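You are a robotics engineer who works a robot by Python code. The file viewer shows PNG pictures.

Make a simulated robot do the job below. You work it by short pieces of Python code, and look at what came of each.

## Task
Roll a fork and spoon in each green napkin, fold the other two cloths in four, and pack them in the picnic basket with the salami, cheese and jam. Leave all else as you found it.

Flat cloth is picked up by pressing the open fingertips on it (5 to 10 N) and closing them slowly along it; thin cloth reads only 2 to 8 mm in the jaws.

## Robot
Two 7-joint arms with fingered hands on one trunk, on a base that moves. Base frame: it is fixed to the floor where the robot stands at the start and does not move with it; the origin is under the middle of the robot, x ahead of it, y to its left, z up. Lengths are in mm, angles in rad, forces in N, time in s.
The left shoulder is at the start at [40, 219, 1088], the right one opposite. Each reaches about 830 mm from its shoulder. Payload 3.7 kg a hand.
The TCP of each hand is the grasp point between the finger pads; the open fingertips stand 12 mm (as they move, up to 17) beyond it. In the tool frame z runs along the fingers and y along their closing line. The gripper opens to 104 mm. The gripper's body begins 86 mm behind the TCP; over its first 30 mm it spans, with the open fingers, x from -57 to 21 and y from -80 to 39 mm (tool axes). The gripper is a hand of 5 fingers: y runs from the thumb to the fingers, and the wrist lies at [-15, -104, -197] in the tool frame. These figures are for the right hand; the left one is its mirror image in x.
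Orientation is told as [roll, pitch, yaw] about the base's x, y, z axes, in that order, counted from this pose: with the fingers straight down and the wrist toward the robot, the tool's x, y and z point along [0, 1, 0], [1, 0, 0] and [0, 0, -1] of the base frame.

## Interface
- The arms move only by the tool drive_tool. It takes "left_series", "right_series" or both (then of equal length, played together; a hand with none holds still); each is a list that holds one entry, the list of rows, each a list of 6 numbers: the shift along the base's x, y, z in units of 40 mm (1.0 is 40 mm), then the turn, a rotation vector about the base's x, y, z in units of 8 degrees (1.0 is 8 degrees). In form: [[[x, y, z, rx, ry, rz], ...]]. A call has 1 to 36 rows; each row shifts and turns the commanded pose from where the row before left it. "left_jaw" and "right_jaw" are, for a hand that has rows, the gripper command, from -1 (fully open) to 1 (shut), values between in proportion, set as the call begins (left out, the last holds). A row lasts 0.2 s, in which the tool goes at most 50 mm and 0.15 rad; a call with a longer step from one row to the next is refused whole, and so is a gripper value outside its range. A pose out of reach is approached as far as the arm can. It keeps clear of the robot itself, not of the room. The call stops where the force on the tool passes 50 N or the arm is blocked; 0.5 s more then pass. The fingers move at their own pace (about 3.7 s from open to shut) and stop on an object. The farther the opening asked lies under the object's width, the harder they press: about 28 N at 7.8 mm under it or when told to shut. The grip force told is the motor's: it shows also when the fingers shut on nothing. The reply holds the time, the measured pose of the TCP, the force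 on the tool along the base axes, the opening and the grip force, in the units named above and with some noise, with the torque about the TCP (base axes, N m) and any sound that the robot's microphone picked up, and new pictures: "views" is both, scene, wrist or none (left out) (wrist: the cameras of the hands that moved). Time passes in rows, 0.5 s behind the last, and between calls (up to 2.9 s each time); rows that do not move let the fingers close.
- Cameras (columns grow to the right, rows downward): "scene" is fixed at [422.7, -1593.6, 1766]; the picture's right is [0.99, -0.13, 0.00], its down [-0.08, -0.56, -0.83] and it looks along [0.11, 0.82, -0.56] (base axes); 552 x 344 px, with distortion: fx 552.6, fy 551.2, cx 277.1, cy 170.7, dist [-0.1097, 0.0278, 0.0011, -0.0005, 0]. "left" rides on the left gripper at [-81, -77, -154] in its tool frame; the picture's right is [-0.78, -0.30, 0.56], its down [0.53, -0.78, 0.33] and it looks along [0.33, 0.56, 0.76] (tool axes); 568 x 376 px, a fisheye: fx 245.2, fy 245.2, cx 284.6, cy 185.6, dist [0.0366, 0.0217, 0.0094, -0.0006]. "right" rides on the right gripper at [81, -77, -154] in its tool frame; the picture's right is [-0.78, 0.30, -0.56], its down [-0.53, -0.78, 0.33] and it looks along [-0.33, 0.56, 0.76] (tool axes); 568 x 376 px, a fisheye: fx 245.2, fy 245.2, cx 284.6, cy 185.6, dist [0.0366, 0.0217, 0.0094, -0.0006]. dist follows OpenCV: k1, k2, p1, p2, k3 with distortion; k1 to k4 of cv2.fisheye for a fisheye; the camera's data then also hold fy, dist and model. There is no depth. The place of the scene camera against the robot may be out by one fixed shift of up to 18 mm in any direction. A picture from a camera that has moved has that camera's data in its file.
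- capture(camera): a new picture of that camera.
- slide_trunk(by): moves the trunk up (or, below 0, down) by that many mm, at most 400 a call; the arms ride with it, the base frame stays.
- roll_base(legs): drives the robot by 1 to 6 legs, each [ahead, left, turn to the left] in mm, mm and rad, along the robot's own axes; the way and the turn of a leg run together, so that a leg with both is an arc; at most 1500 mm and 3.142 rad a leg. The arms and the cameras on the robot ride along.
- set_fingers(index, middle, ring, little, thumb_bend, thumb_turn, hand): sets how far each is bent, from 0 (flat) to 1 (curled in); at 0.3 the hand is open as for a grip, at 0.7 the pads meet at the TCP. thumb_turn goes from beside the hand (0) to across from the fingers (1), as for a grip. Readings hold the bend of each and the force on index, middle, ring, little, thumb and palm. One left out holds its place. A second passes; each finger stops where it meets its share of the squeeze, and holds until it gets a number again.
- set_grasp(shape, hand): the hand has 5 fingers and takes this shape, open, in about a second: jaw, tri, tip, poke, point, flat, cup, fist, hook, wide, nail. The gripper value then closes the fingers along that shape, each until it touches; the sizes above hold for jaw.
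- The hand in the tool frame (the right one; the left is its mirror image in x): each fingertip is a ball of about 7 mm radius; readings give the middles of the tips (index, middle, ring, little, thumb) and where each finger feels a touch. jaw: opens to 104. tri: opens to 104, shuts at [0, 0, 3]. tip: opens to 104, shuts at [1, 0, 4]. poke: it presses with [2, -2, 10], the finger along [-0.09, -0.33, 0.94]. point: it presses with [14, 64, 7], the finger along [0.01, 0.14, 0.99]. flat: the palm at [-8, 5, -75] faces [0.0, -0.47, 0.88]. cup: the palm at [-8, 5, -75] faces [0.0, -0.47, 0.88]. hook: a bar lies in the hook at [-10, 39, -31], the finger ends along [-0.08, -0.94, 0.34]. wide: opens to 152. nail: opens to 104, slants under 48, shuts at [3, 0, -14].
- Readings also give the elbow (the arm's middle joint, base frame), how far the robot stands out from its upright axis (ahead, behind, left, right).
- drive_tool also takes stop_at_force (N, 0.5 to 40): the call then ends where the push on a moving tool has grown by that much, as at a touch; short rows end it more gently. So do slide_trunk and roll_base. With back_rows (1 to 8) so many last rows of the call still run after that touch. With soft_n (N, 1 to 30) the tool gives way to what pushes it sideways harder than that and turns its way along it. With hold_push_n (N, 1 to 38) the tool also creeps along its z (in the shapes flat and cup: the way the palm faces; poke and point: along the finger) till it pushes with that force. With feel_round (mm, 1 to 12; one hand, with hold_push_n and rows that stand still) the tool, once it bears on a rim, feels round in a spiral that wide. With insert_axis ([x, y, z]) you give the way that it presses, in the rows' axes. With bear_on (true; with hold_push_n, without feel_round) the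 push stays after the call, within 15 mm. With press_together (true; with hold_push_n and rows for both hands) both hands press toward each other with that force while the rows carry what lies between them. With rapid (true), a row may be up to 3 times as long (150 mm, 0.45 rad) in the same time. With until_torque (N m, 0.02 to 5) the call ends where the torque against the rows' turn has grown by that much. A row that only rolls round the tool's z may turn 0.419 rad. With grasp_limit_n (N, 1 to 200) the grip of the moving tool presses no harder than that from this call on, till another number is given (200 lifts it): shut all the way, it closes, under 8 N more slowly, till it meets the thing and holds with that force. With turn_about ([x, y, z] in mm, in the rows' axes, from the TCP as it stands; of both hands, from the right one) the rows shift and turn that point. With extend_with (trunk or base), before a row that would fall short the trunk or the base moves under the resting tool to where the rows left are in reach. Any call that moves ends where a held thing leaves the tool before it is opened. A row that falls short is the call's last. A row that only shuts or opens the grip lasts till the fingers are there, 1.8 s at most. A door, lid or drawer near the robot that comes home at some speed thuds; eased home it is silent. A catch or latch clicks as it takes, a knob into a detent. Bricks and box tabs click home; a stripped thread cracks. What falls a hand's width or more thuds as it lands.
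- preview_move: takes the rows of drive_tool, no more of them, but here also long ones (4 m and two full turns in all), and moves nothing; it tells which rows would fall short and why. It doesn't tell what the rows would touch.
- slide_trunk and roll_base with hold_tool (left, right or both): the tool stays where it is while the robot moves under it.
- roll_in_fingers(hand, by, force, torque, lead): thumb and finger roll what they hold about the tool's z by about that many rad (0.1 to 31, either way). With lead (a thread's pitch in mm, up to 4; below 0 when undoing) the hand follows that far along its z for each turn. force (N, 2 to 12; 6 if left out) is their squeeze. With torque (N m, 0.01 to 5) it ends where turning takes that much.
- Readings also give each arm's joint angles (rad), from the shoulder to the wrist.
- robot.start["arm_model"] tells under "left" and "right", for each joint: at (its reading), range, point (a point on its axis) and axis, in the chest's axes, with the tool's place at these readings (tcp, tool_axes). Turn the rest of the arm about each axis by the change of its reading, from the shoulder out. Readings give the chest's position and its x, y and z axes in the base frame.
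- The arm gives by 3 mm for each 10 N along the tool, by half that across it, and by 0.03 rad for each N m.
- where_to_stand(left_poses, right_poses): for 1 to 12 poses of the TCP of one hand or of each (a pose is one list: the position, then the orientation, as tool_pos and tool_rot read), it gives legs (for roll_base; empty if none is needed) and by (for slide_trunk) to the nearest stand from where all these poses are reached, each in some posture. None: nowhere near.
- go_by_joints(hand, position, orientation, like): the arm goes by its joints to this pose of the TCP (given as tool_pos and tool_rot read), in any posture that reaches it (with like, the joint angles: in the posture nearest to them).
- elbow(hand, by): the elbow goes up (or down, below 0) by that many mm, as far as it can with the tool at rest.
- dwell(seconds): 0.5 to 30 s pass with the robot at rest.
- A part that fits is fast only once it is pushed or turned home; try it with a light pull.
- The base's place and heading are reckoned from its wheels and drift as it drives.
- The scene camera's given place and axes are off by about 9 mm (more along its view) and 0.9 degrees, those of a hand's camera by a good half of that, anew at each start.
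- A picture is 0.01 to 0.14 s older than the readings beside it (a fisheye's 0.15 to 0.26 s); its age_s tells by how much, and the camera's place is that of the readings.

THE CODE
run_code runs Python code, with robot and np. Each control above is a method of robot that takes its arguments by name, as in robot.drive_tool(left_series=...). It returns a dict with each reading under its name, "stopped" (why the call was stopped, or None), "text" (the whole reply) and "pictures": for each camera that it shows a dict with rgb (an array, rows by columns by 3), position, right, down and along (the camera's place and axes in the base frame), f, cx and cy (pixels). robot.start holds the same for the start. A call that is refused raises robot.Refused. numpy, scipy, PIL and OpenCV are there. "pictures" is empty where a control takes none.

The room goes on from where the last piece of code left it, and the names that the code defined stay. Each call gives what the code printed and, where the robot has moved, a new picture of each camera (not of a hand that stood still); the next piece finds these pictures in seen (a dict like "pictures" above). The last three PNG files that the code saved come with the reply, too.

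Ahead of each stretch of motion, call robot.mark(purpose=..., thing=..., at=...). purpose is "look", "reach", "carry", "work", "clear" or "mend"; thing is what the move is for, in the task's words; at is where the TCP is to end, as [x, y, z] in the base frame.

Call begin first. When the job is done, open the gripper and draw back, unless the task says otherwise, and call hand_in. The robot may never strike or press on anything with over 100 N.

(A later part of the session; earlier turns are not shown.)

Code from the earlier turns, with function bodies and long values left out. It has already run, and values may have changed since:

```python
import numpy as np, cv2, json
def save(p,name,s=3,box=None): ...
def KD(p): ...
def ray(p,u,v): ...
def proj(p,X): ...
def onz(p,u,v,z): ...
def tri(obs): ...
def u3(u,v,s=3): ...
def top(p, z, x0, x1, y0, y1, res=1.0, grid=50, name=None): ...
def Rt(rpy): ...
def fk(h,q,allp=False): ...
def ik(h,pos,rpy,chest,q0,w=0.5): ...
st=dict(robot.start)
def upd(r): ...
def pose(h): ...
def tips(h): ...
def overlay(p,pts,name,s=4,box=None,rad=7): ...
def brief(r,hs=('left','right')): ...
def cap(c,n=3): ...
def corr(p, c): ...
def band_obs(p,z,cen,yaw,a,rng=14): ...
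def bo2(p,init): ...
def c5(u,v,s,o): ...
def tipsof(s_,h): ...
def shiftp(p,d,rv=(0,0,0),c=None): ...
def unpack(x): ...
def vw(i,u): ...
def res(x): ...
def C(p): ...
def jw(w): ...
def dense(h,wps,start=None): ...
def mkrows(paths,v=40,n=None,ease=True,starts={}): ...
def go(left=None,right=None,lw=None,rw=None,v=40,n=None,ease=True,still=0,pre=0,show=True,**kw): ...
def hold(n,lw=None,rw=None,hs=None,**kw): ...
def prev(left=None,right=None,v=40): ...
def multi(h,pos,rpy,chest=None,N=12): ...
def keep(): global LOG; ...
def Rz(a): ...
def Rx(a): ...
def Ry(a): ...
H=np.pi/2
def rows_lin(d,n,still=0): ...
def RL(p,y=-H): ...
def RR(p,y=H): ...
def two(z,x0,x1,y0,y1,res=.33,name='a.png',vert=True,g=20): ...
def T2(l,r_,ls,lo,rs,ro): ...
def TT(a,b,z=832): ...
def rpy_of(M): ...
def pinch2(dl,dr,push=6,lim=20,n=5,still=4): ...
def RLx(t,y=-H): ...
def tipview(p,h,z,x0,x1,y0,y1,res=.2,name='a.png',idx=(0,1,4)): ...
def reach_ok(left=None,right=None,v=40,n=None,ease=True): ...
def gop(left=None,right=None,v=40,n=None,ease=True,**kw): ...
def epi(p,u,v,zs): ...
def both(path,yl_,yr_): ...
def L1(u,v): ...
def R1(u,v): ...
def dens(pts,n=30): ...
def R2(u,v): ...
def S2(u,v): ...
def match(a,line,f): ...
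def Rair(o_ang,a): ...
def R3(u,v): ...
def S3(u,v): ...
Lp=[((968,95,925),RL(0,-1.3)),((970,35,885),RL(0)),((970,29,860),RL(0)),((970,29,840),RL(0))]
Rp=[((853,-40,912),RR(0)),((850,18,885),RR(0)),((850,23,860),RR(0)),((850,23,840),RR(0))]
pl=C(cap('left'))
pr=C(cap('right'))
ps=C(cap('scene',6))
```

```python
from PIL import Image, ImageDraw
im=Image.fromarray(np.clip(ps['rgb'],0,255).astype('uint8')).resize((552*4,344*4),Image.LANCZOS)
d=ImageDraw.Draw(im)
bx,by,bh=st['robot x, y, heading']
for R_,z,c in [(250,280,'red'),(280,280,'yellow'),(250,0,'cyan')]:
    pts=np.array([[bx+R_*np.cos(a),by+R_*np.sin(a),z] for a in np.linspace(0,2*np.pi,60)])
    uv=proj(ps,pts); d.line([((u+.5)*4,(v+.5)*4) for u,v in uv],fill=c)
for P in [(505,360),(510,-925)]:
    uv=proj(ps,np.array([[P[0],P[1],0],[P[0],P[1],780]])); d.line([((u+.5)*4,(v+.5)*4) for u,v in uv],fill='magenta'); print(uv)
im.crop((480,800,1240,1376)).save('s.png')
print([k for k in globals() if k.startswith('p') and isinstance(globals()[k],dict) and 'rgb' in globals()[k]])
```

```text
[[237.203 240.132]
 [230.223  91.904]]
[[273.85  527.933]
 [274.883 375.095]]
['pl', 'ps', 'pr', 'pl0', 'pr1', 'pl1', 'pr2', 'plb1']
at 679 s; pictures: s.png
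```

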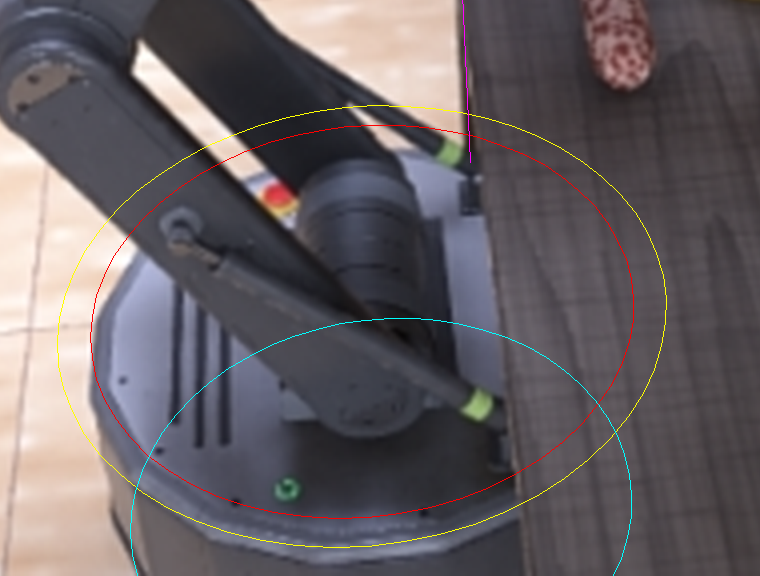

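```python
robot.mark(purpose="carry",thing="blue striped cloth (folded in four) to the basket",at=[882,-700,865])
gop(left=[((897,10,1185),RL(0))],right=[((775,8,1185),RR(0))],v=16)
r=robot.roll_base(legs=[[-18,-470,-0.009]]); upd(r); brief(r)
print(st['robot x, y, heading'],st['chest position'])
pl=C(cap('left')); pr=C(cap('right')); ps=C(cap('scene',6))
save(pl,'l.png',2); save(pr,'r.png',2); save(ps,'s.png',2)
```

```text
t 681.4 stopped None
  left [896.4, 10.4, 1185.5] [-0.002, 0.003, -1.573] F [-0.5, -0.5, -0.1] w 0.0 gf 19.8 ff [0.1, 0.0, 0.0, 0.0, 0.0, 0.0] q [1.9, 0.64, -1.6, 1.25, 2.29, -1.42, -0.92] el [667.2, 262.9, 1312.0]
  right [775.3, 7.7, 1185.2] [-0.002, 0.003, 1.569] F [0.8, 0.2, -0.1] w 0.0 gf 19.9 ff [0.0, 0.0, 0.1, 0.0, 0.1, 0.0] q [1.91, 0.16, -1.48, 1.51, 2.01, -1.1, -0.19] el [717.0, -378.0, 1331.1]
t 685.1 stopped None
  left [880.8, -463.0, 1185.4] [-0.002, 0.005, -1.576] F [-1.0, -0.4, -0.4] w 0.0 gf 20.1 ff [0.1, 0.1, 0.0, 0.0, 0.0, 0.1] q [1.9, 0.64, -1.6, 1.25, 2.29, -1.42, -0.92] el [653.2, -208.0, 1312.2]
  right [759.3, -465.0, 1185.0] [-0.002, -0.005, 1.564] F [0.5, 0.6, 0.0] w 0.0 gf 20.6 ff [0.0, 0.1, 0.0, 0.1, 0.1, 0.1] q [1.9, 0.16, -1.48, 1.52, 2.0, -1.09, -0.19] el [700.0, -852.1, 1330.0]
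[360.4, -599.6, 0.0] [365.2, -600.3, 1224.9]
at 687 s; pictures: scene, right, left, l.png, r.png, s.png
```

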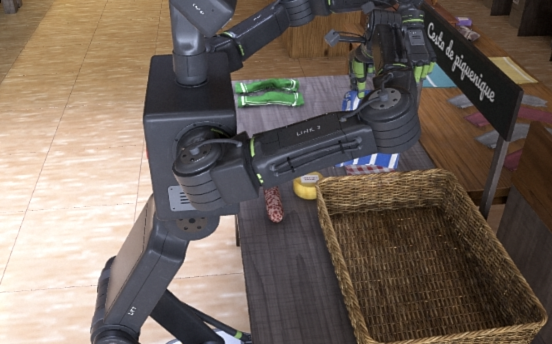

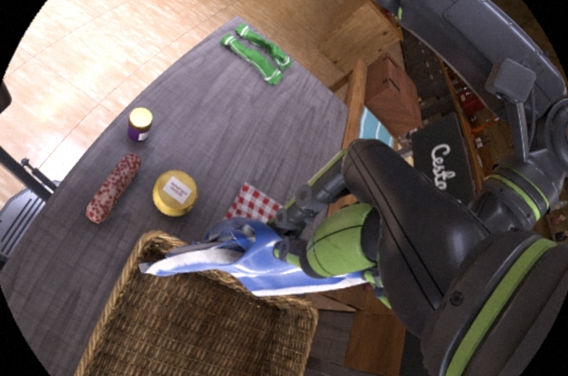

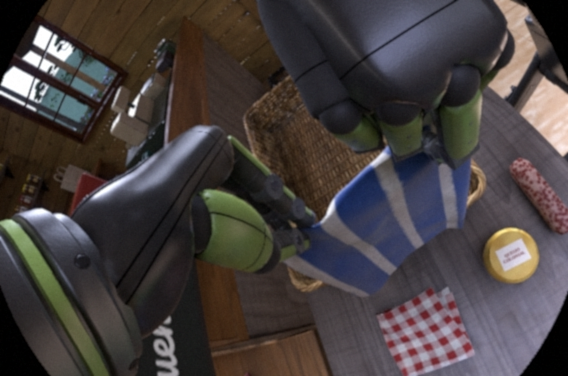

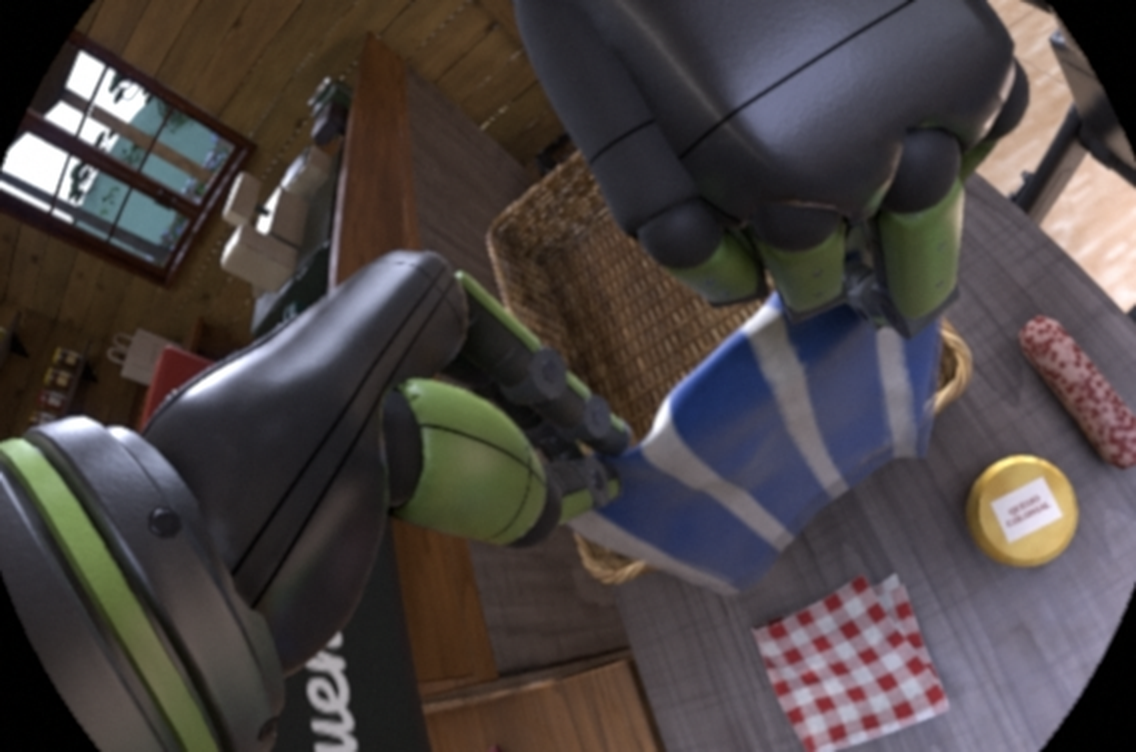

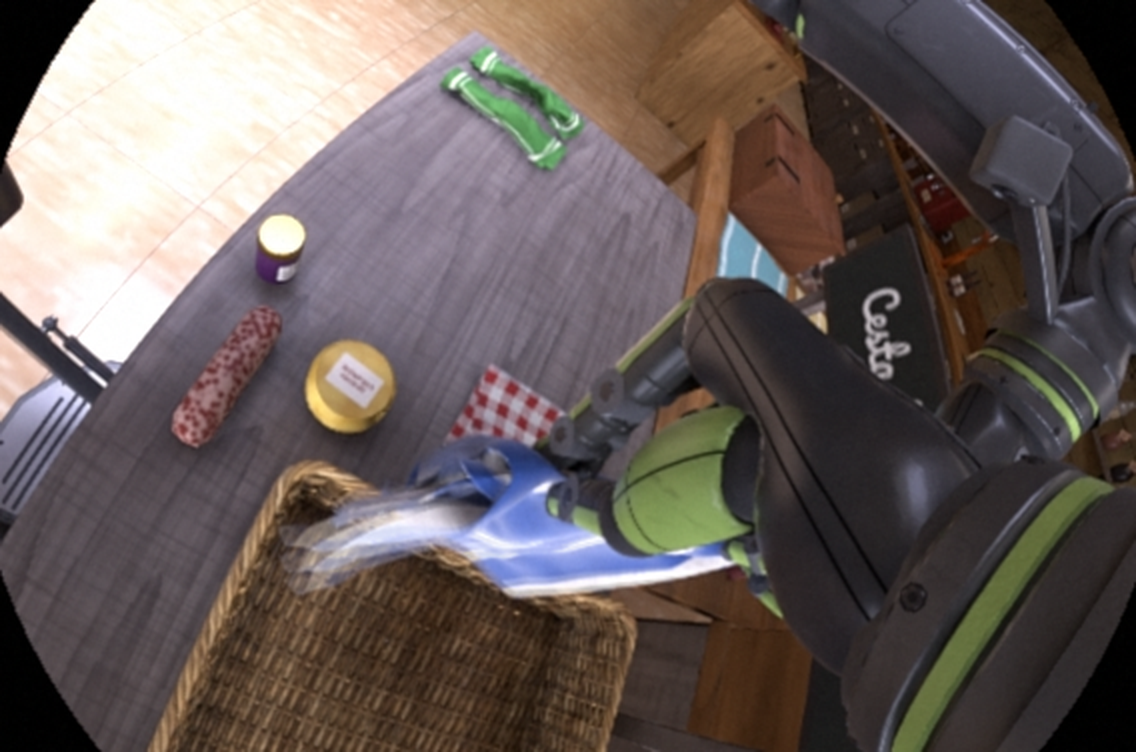

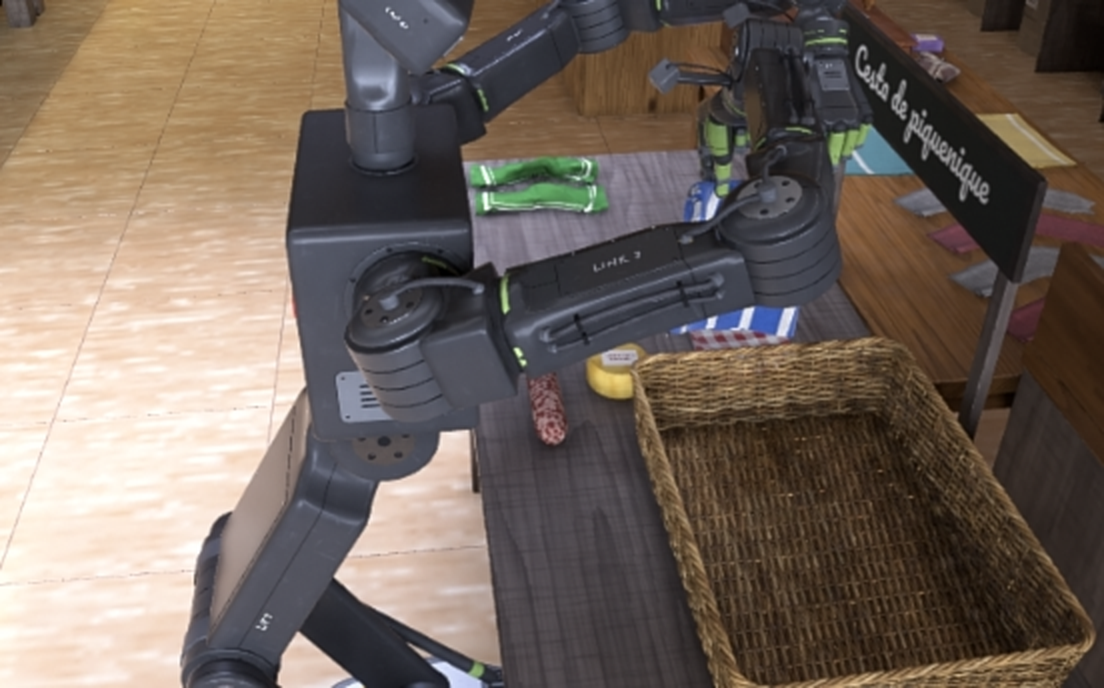

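```python
pl=C(cap('left')); pr=C(cap('right')); ps=C(cap('scene',6))
print('jam',onz(pr,281/2,235/2,876))
print('checked corners',onz(pl,754/2,632/2,824),onz(pl,948/2,707/2,824),onz(pl,895/2,576/2,824))
print('rim near-left',tri([(pr,293/2,470/2),(ps,637/2,364/2)]), tri([(pr,293/2,470/2),(pl,966/2,372/2)]))
print('rim far-left',tri([(pr,628/2,615/2),(ps,895/2,343/2)]), tri([(pr,628/2,615/2),(pl,603/2,577/2)]))
print('rim far-right',tri([(pl,494/2,228/2),(ps,1088/2,637/2)]))
top(pr,935,620,1100,-800,-400,res=0.6,grid=25,name='t.png')
top(pr,830,480,1100,-800,-220,res=0.6,grid=25,name='t2.png')
top(pl,830,480,1100,-1050,-220,res=0.8,grid=50,name='t3.png')
```

```text
jam [ 526.77  -269.815  876.   ]
checked corners [ 949.418 -371.764  824.   ] [ 812.635 -234.413  824.   ] [ 804.994 -362.417  824.   ]
rim near-left (array([ 676.4, -475.6,  932. ]), [5.8, 5.8]) (array([ 672.3, -472.2,  911.5]), [2.4, 2.4])
rim far-left (array([1040.1, -457.9,  916.2]), [4.1, 4.1]) (array([1021.8, -464.7,  937.2]), [4.5, 4.5])
rim far-right (array([1029.2, -980.8,  929.9]), [4.6, 4.6])
at 687 s; pictures: t.png, t2.png, t3.png
```

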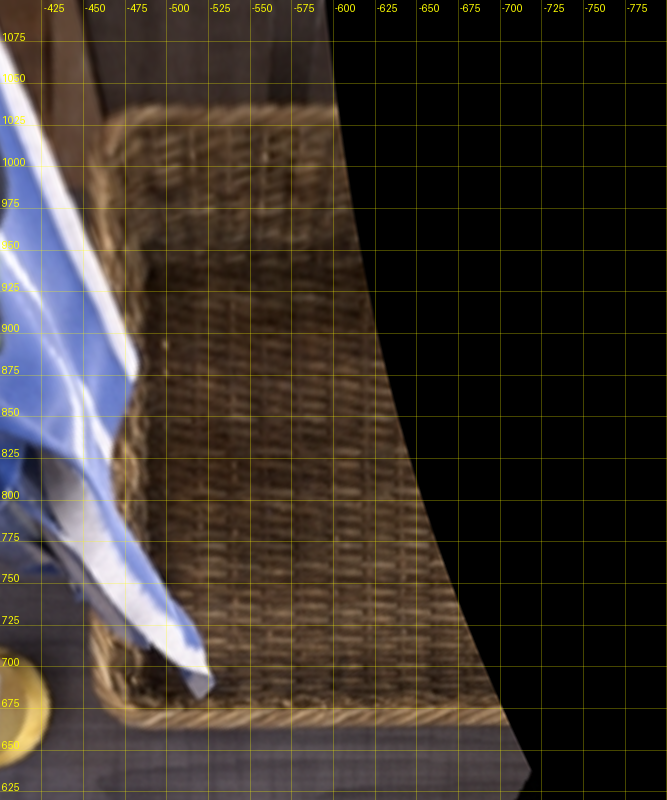

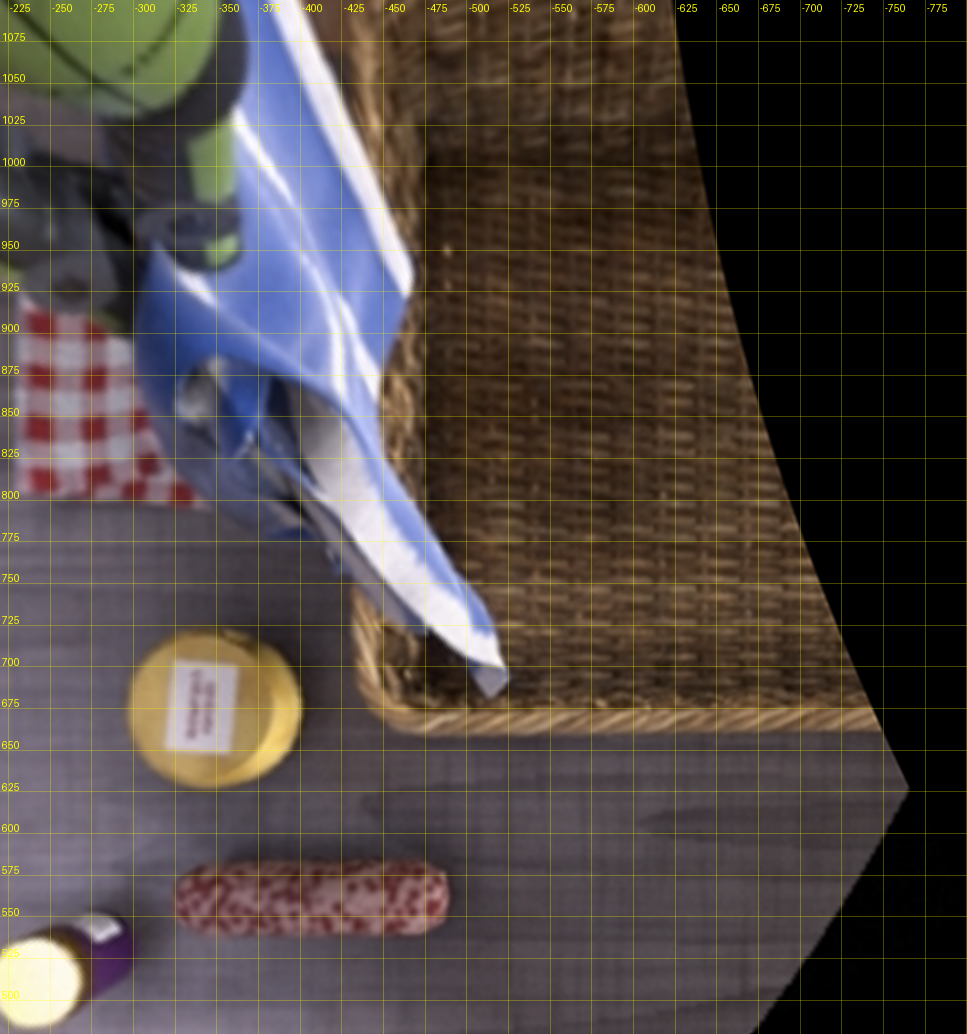

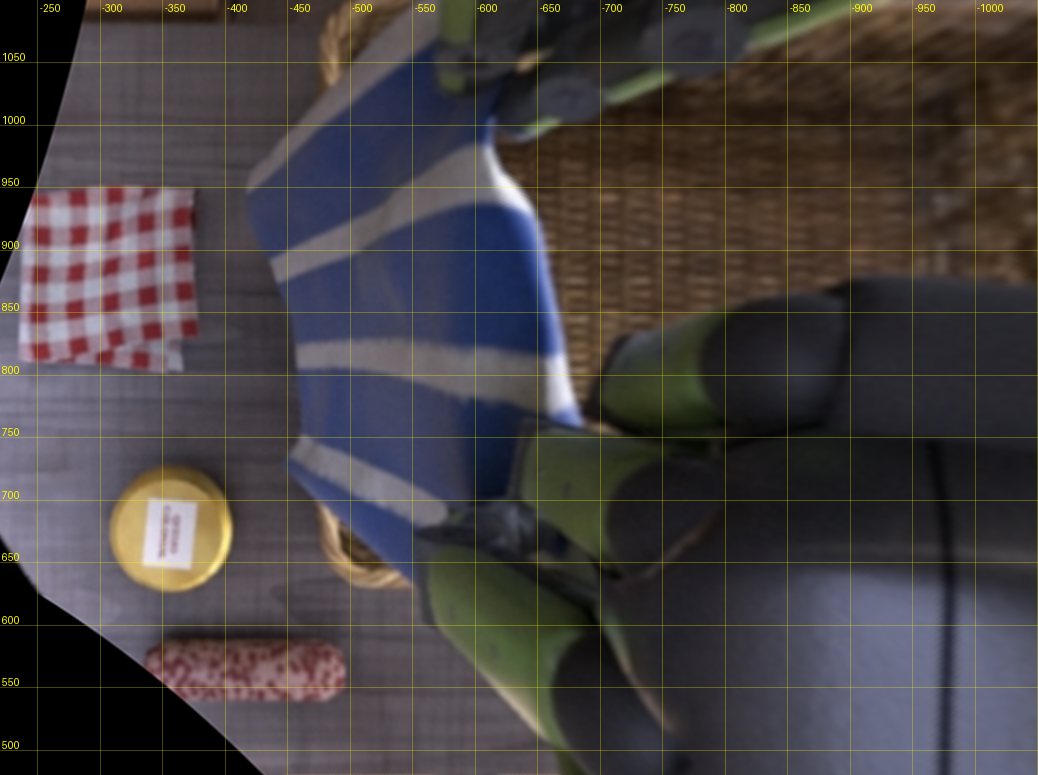

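```python
pl=C(cap('left')); pr=C(cap('right')); ps=C(cap('scene',6))
save(pr,'r.png',5,(125,200,385,310)); save(pl,'l.png',5,(270,130,490,310)); save(ps,'s.png',12,(325,135,410,180))
```

```text
at 687 s; pictures: r.png, l.png, s.png
```

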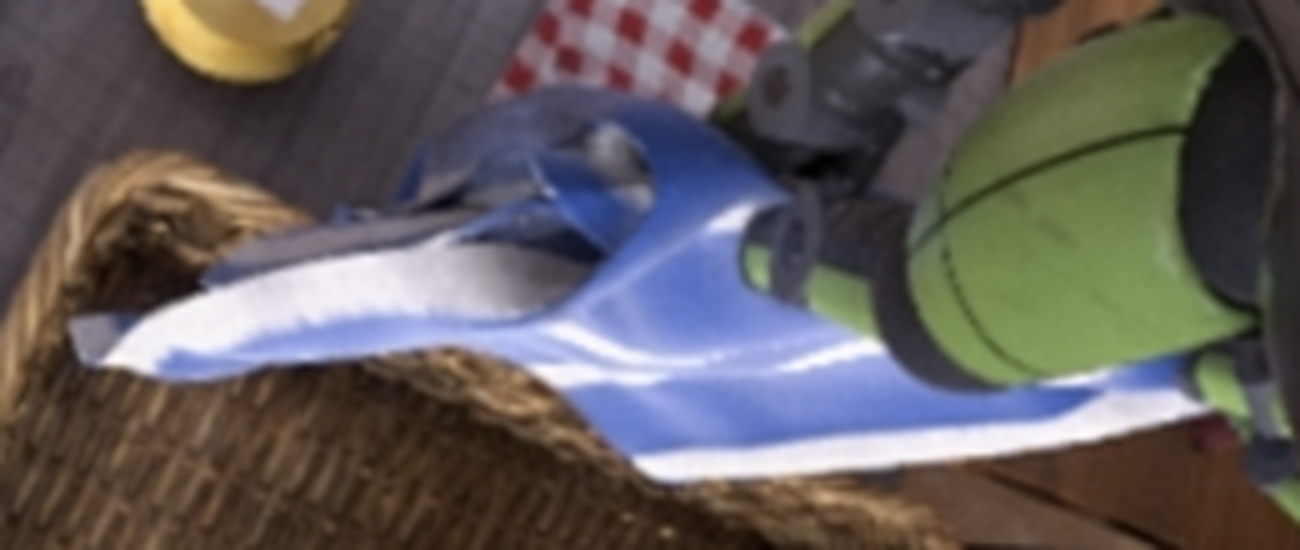

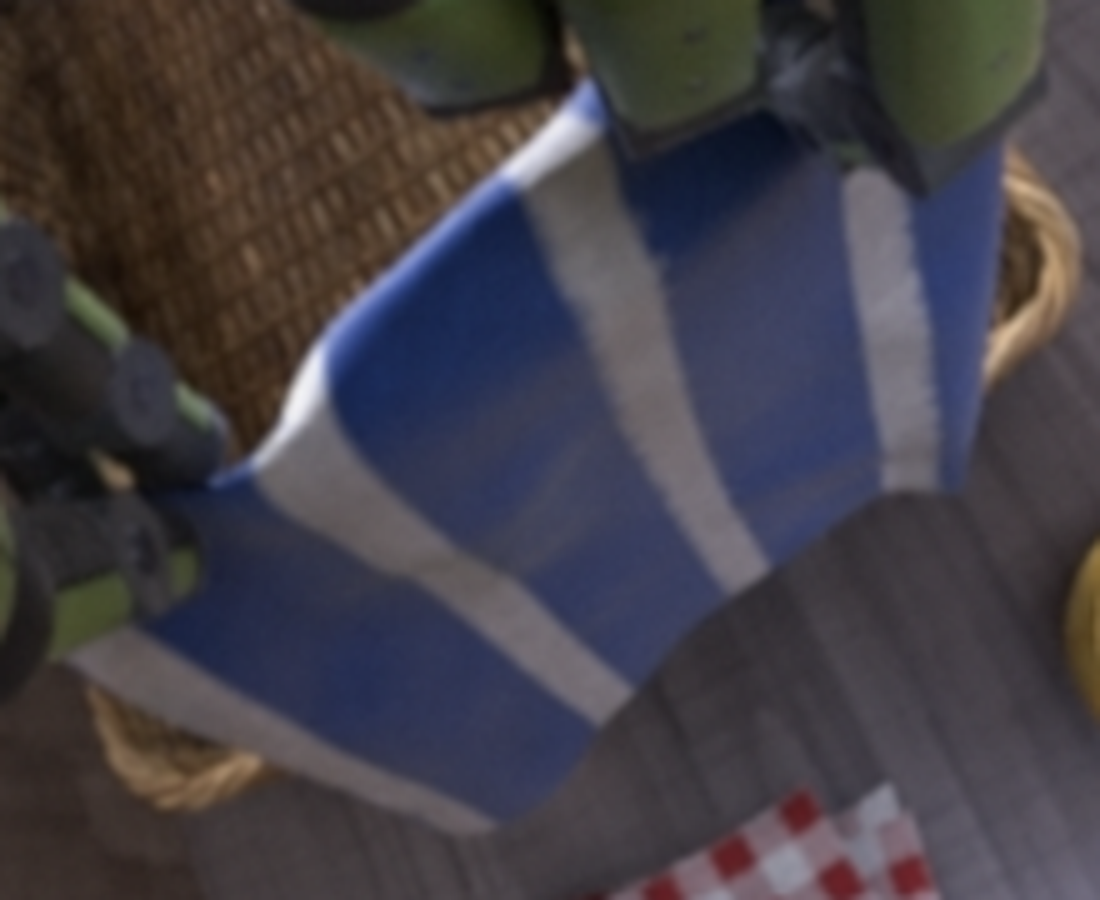

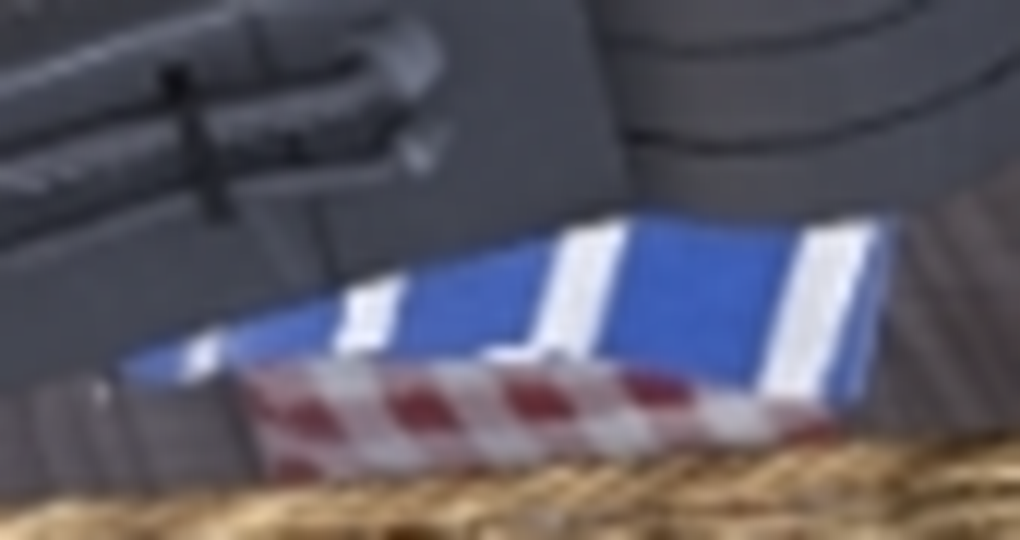

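```python
for z in (985,1000):
    print(z,'-y half near',onz(pr,140,266,z),'K3',onz(pr,146,272,z),'far',onz(pr,255,296,z))
    print(z,'+y half near(K1?)',onz(pr,166,256,z),'left cam near',onz(pl,462,228,z),'far',onz(pl,368,296,z))
print(tri([(pr,255,296),(ps,325+845/12,135+402/12)]), tri([(pr,140,266),(ps,325+100/12,135+395/12)]))
```

```text
985 -y half near [ 683.734 -523.442  985.   ] K3 [ 694.34  -526.697  985.   ] far [ 856.01  -491.243  985.   ]
985 +y half near(K1?) [ 708.683 -494.729  985.   ] left cam near [ 753.686 -427.677  985.   ] far [ 906.173 -407.505  985.   ]
1000 -y half near [ 683.496 -524.159 1000.   ] K3 [ 693.648 -527.275 1000.   ] far [ 848.406 -493.336 1000.   ]
1000 +y half near(K1?) [ 707.378 -496.673 1000.   ] left cam near [ 756.196 -425.996 1000.   ] far [ 902.039 -406.703 1000.   ]
(array([ 874.4, -487.9,  961.6]), [5.8, 5.8]) (array([ 693.6, -527.4, 1010.1]), [10.7, 10.7])
at 687 s; pictures: none, as the robot has not moved
```

```python
r=robot.roll_base(legs=[[0,0,-0.3]]); upd(r); brief(r)
print(st['robot x, y, heading'],st['chest position'])
def RRx(t,yaw=H): return Rx(t)@RR(0,yaw)
print(np.round(RLx(0.3),2),np.round(RRx(0.3),2))
```

```text
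t 688.1 stopped None
  left [898.3, -625.4, 1185.3] [-0.004, 0.007, -1.88] F [-1.2, -0.1, -0.4] w 0.0 gf 20.0 ff [0.1, 0.0, 0.0, 0.0, 0.0, 0.1] q [1.9, 0.64, -1.6, 1.25, 2.29, -1.42, -0.92] el [757.1, -313.0, 1312.0]
  right [781.8, -590.9, 1184.9] [-0.002, -0.007, 1.26] F [1.0, -0.2, 0.1] w 0.0 gf 20.1 ff [0.0, 0.0, 0.0, 0.0, 0.0, 0.0] q [1.9, 0.16, -1.48, 1.52, 2.0, -1.09, -0.19] el [610.1, -941.9, 1329.9]
[362.3, -597.6, -0.301] [365.5, -602.7, 1224.7]
[[ 1.    0.    0.  ]
 [ 0.   -0.96  0.3 ]
 [ 0.   -0.3  -0.96]] [[-1.    0.    0.  ]
 [ 0.    0.96  0.3 ]
 [ 0.    0.3  -0.96]]
at 688 s; pictures: scene, right, left
```

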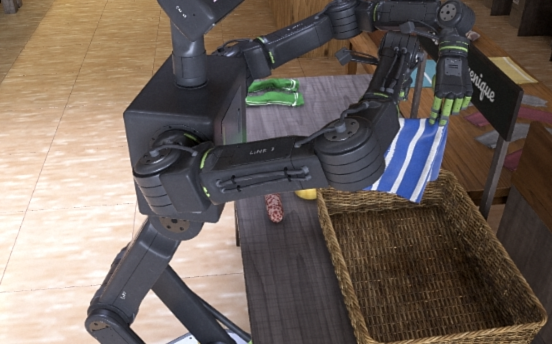

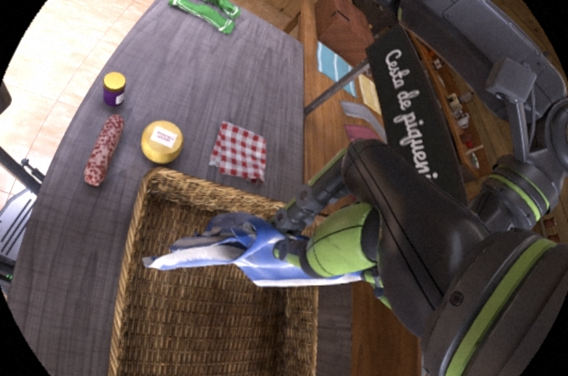

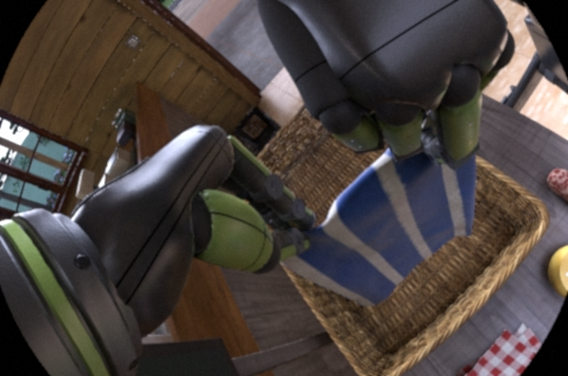

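```python
xn,xf=785,907
def both(seq):
    return [((xf,y+1,z),RLx(t)) for y,z,t in seq],[((xn,y-1,z),RRx(t)) for y,z,t in seq]
A=[(-580,1130,0.15),(-562,1062,0.3)]
B=[(-585,1036,0.3),(-625,1016,0.3),(-672,975,0.32),(-725,922,0.35),(-770,880,0.35),(-790,862,0.35)]
La,Ra=both(A); Lb,Rb=both(B)
print(reach_ok(La+Lb,Ra+Rb,35))
gop(left=La,right=Ra,v=14,still=3)
pl=C(cap('left')); pr=C(cap('right')); ps=C(cap('scene',6))
save(pl,'l.png',2); save(pr,'r.png',2); save(ps,'s.png',5,(300,100,500,300))
```

```text
True
t 695.9 stopped None
  left [907.2, -560.1, 1061.3] [-0.004, 0.302, -1.569] F [-2.5, -0.5, -0.4] w 0.0 gf 20.0 ff [0.0, 0.0, 0.0, 0.0, 0.0, 0.1] q [1.87, 0.76, -1.84, 1.51, 1.98, -1.23, -0.58] el [750.0, -280.0, 1292.0]
  right [785.5, -562.1, 1061.7] [-0.002, -0.297, 1.569] F [2.6, 0.5, -0.3] w 0.0 gf 19.8 ff [0.1, 0.0, 0.0, 0.0, 0.1, 0.0] q [1.46, 0.19, -1.43, 1.51, 2.03, -0.91, -0.75] el [621.2, -954.1, 1191.9]
at 696 s; pictures: scene, right, left, l.png, r.png, s.png
```

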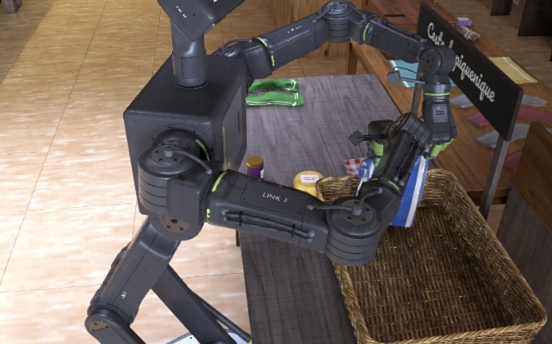

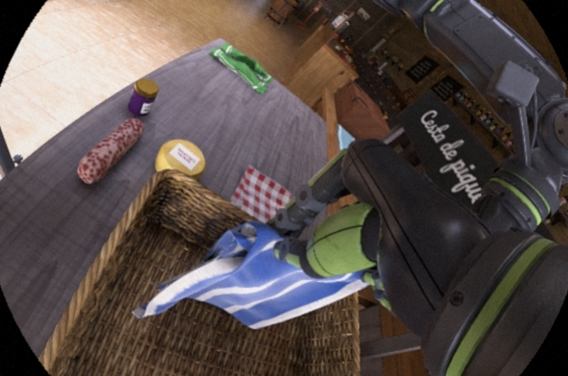

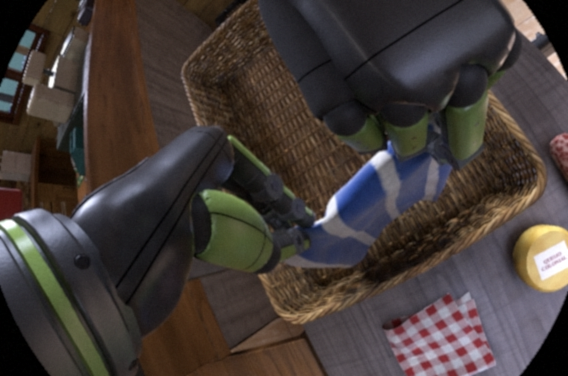

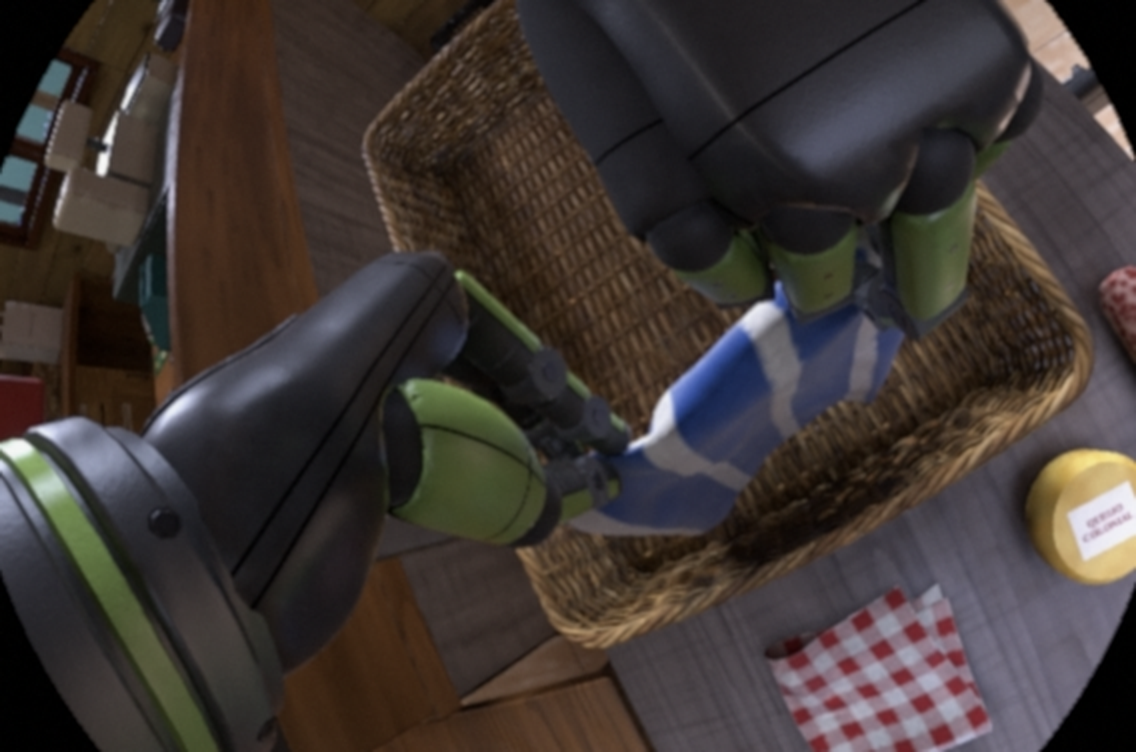

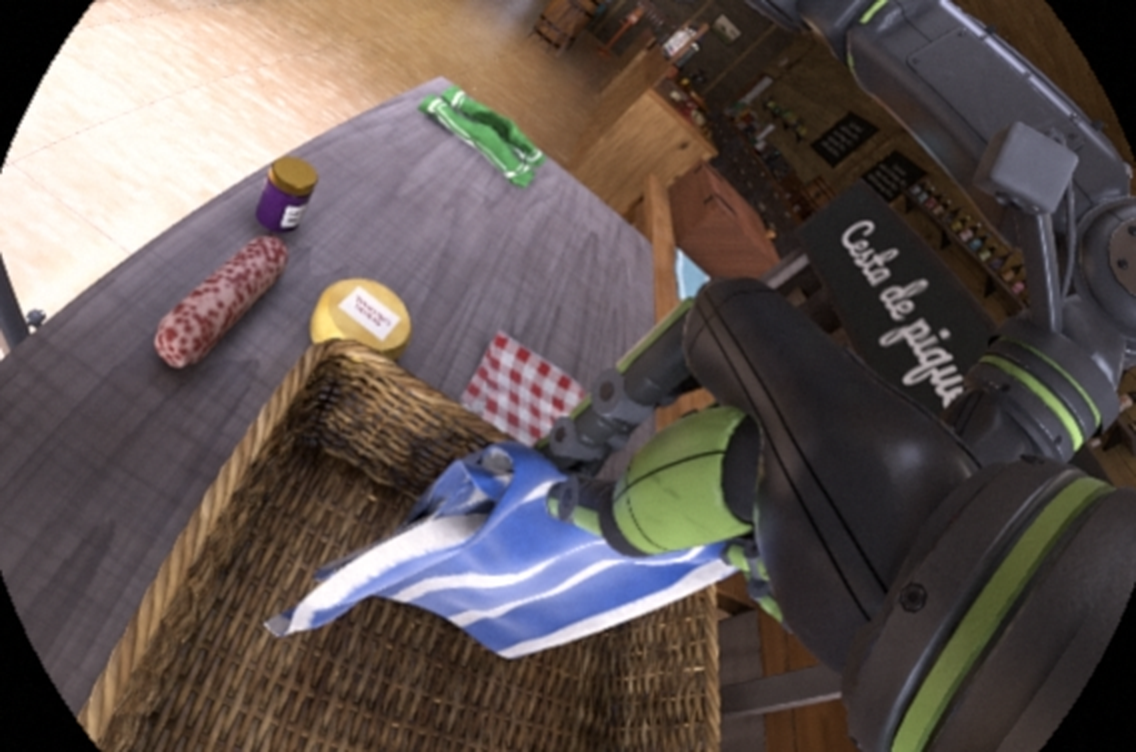

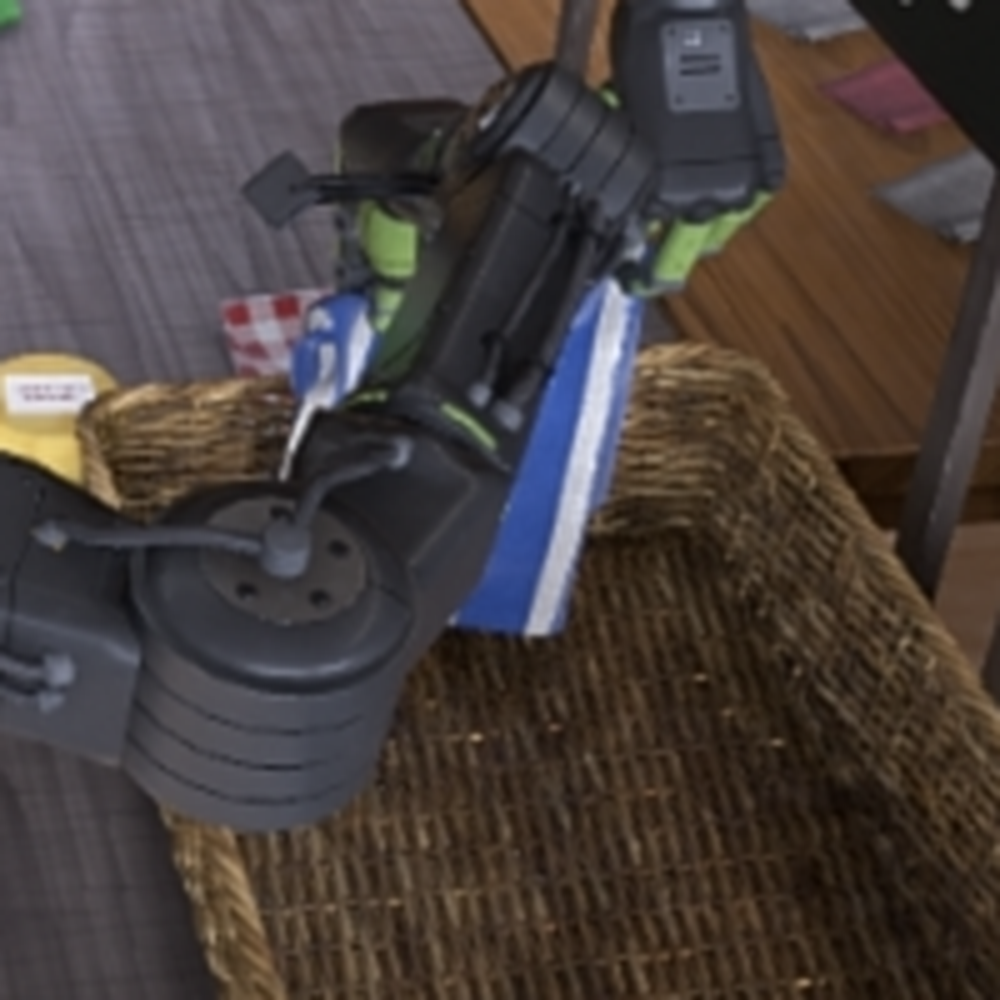

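```python
print(onz(pr,133,313,870),onz(pr,255,328,860),tri([(pr,255,328),(ps,300+558/5,100+632/5)]))
xn,xf=786,905
Lb,Rb=both(B)
gop(left=Lb,right=Rb,v=13)
pl=C(cap('left')); pr=C(cap('right')); ps=C(cap('scene',6))
save(pl,'l.png',2); save(pr,'r.png',2); save(ps,'s.png',5,(300,144,500,344))
```

```text
[ 726.408 -624.015  870.   ] [ 894.138 -578.546  860.   ] (array([ 913.2, -569.4,  832.3]), [2.4, 2.4])
t 702.5 stopped None
  left [905.1, -788.3, 862.3] [0.007, 0.347, -1.572] F [-1.1, -0.1, 0.0] w 0.0 gf 20.3 ff [0.1, 0.0, 0.0, 0.0, 0.0, 0.0] q [1.4, -0.03, -1.82, 0.68, 1.82, -1.03, -0.62] el [753.1, -525.0, 1167.0]
  right [785.4, -790.8, 863.0] [-0.002, -0.351, 1.572] F [1.1, 0.4, -0.1] w 0.0 gf 19.9 ff [0.0, 0.0, 0.0, 0.0, 0.0, 0.1] q [1.02, 0.54, -1.32, 1.2, 2.18, -1.17, -1.56] el [523.0, -1033.9, 1083.0]
at 702 s; pictures: scene, right, left, l.png, r.png, s.png
```

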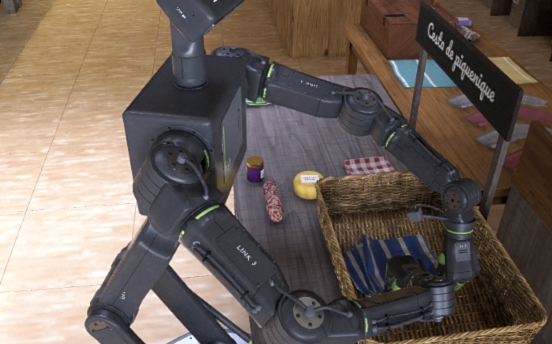

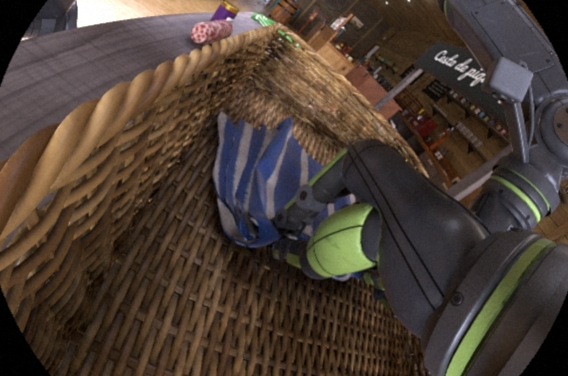

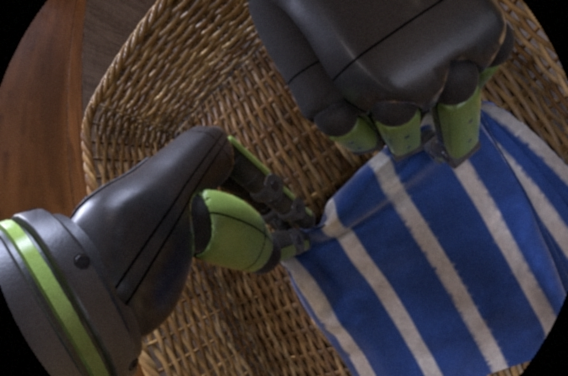

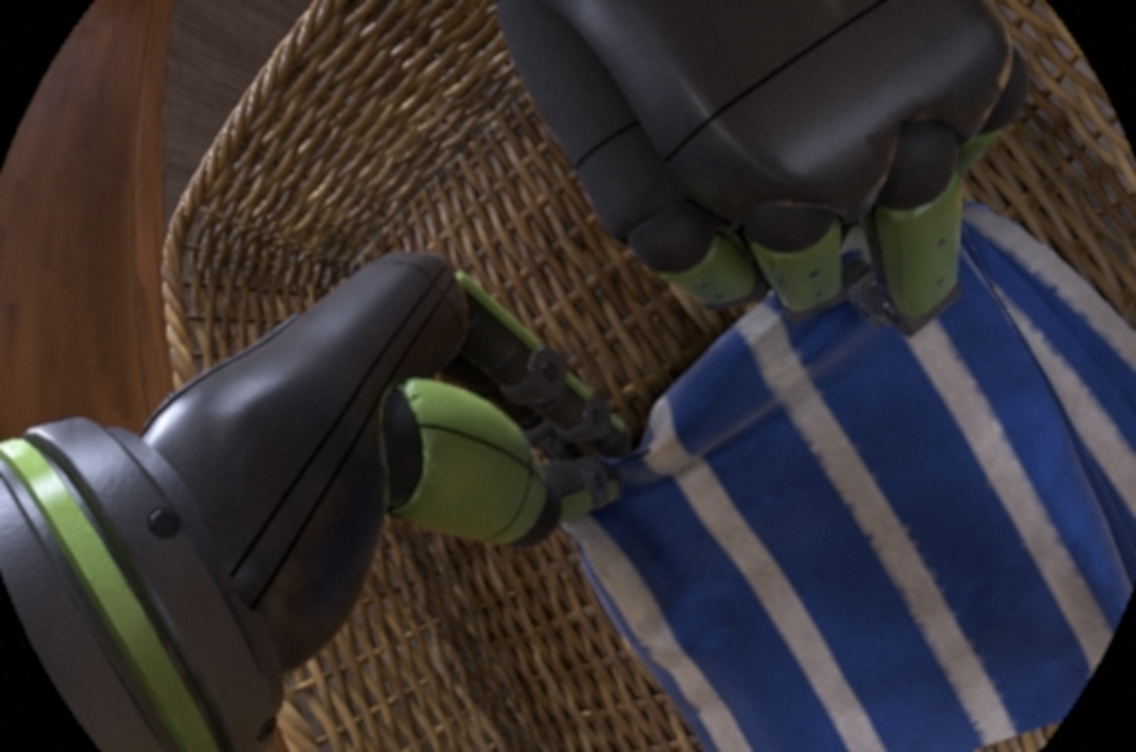

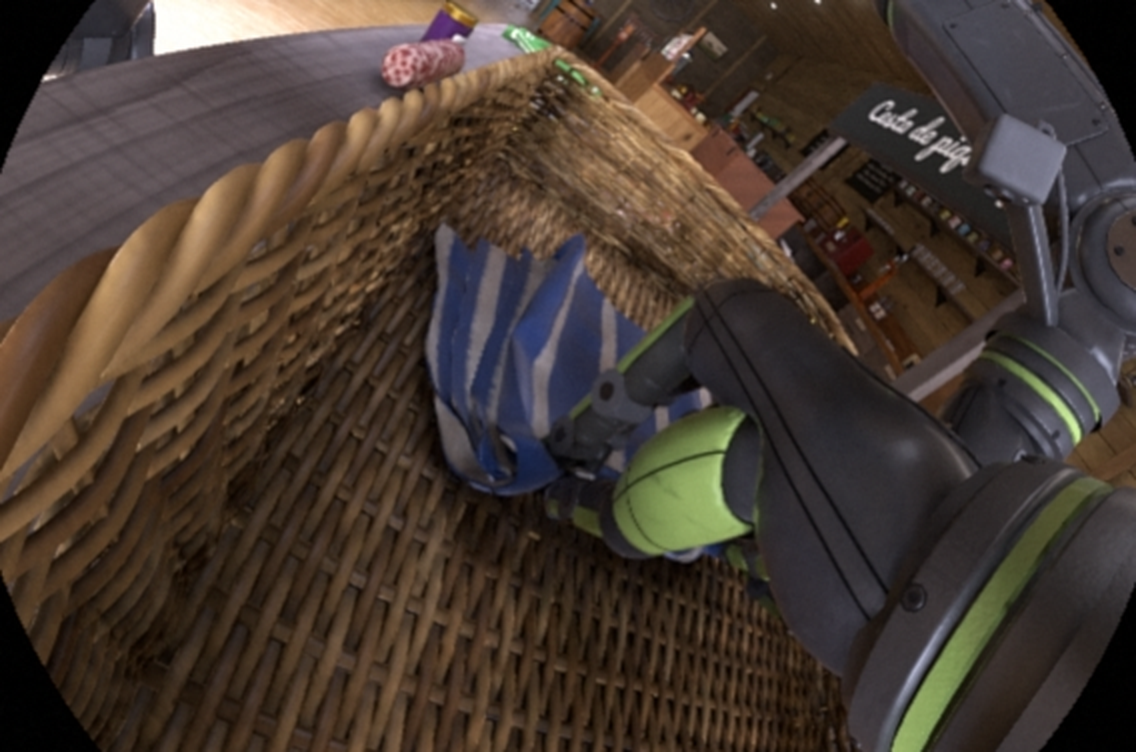

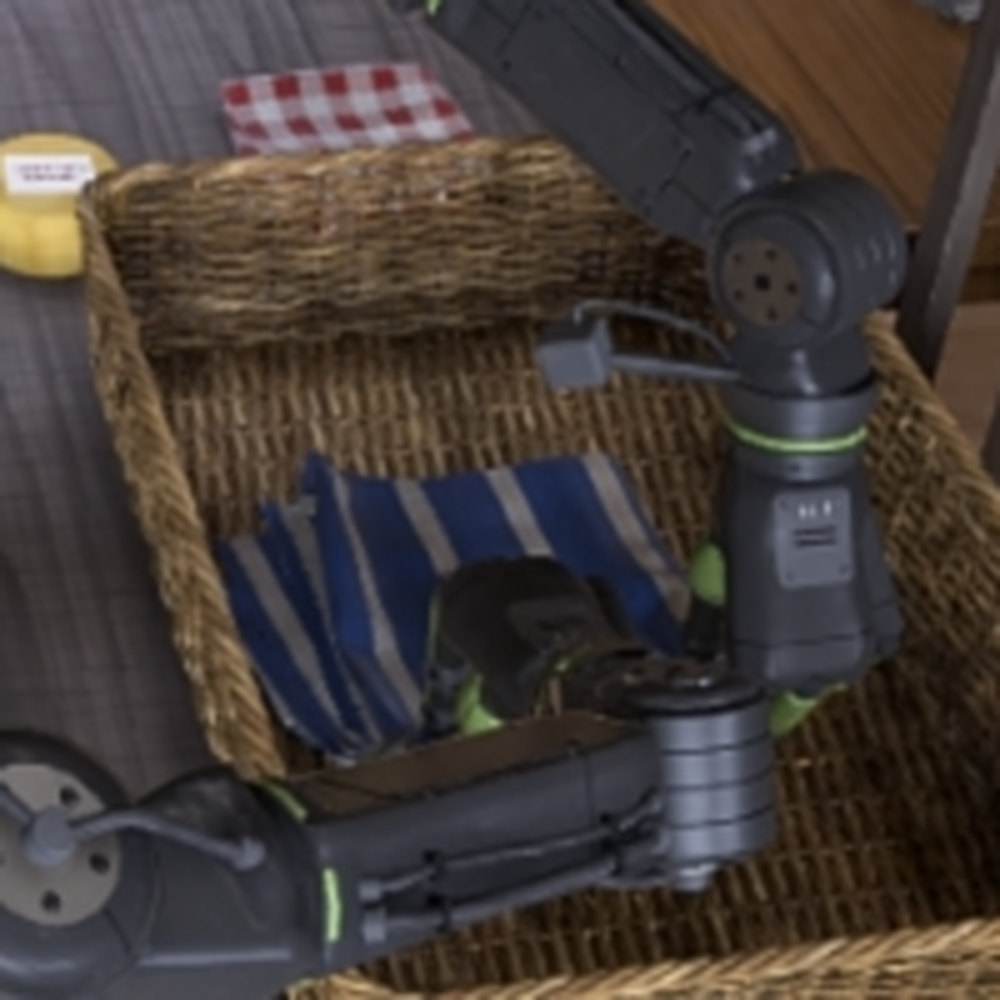

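```python
top(ps,834,660,1000,-850,-520,res=0.4,grid=25,name='t.png'); top(pr,834,660,1000,-850,-520,res=0.4,grid=25,name='t2.png'); top(pl,834,660,1000,-850,-520,res=0.4,grid=25,name='t3.png')
```

```text
at 702 s; pictures: t.png, t2.png, t3.png
```

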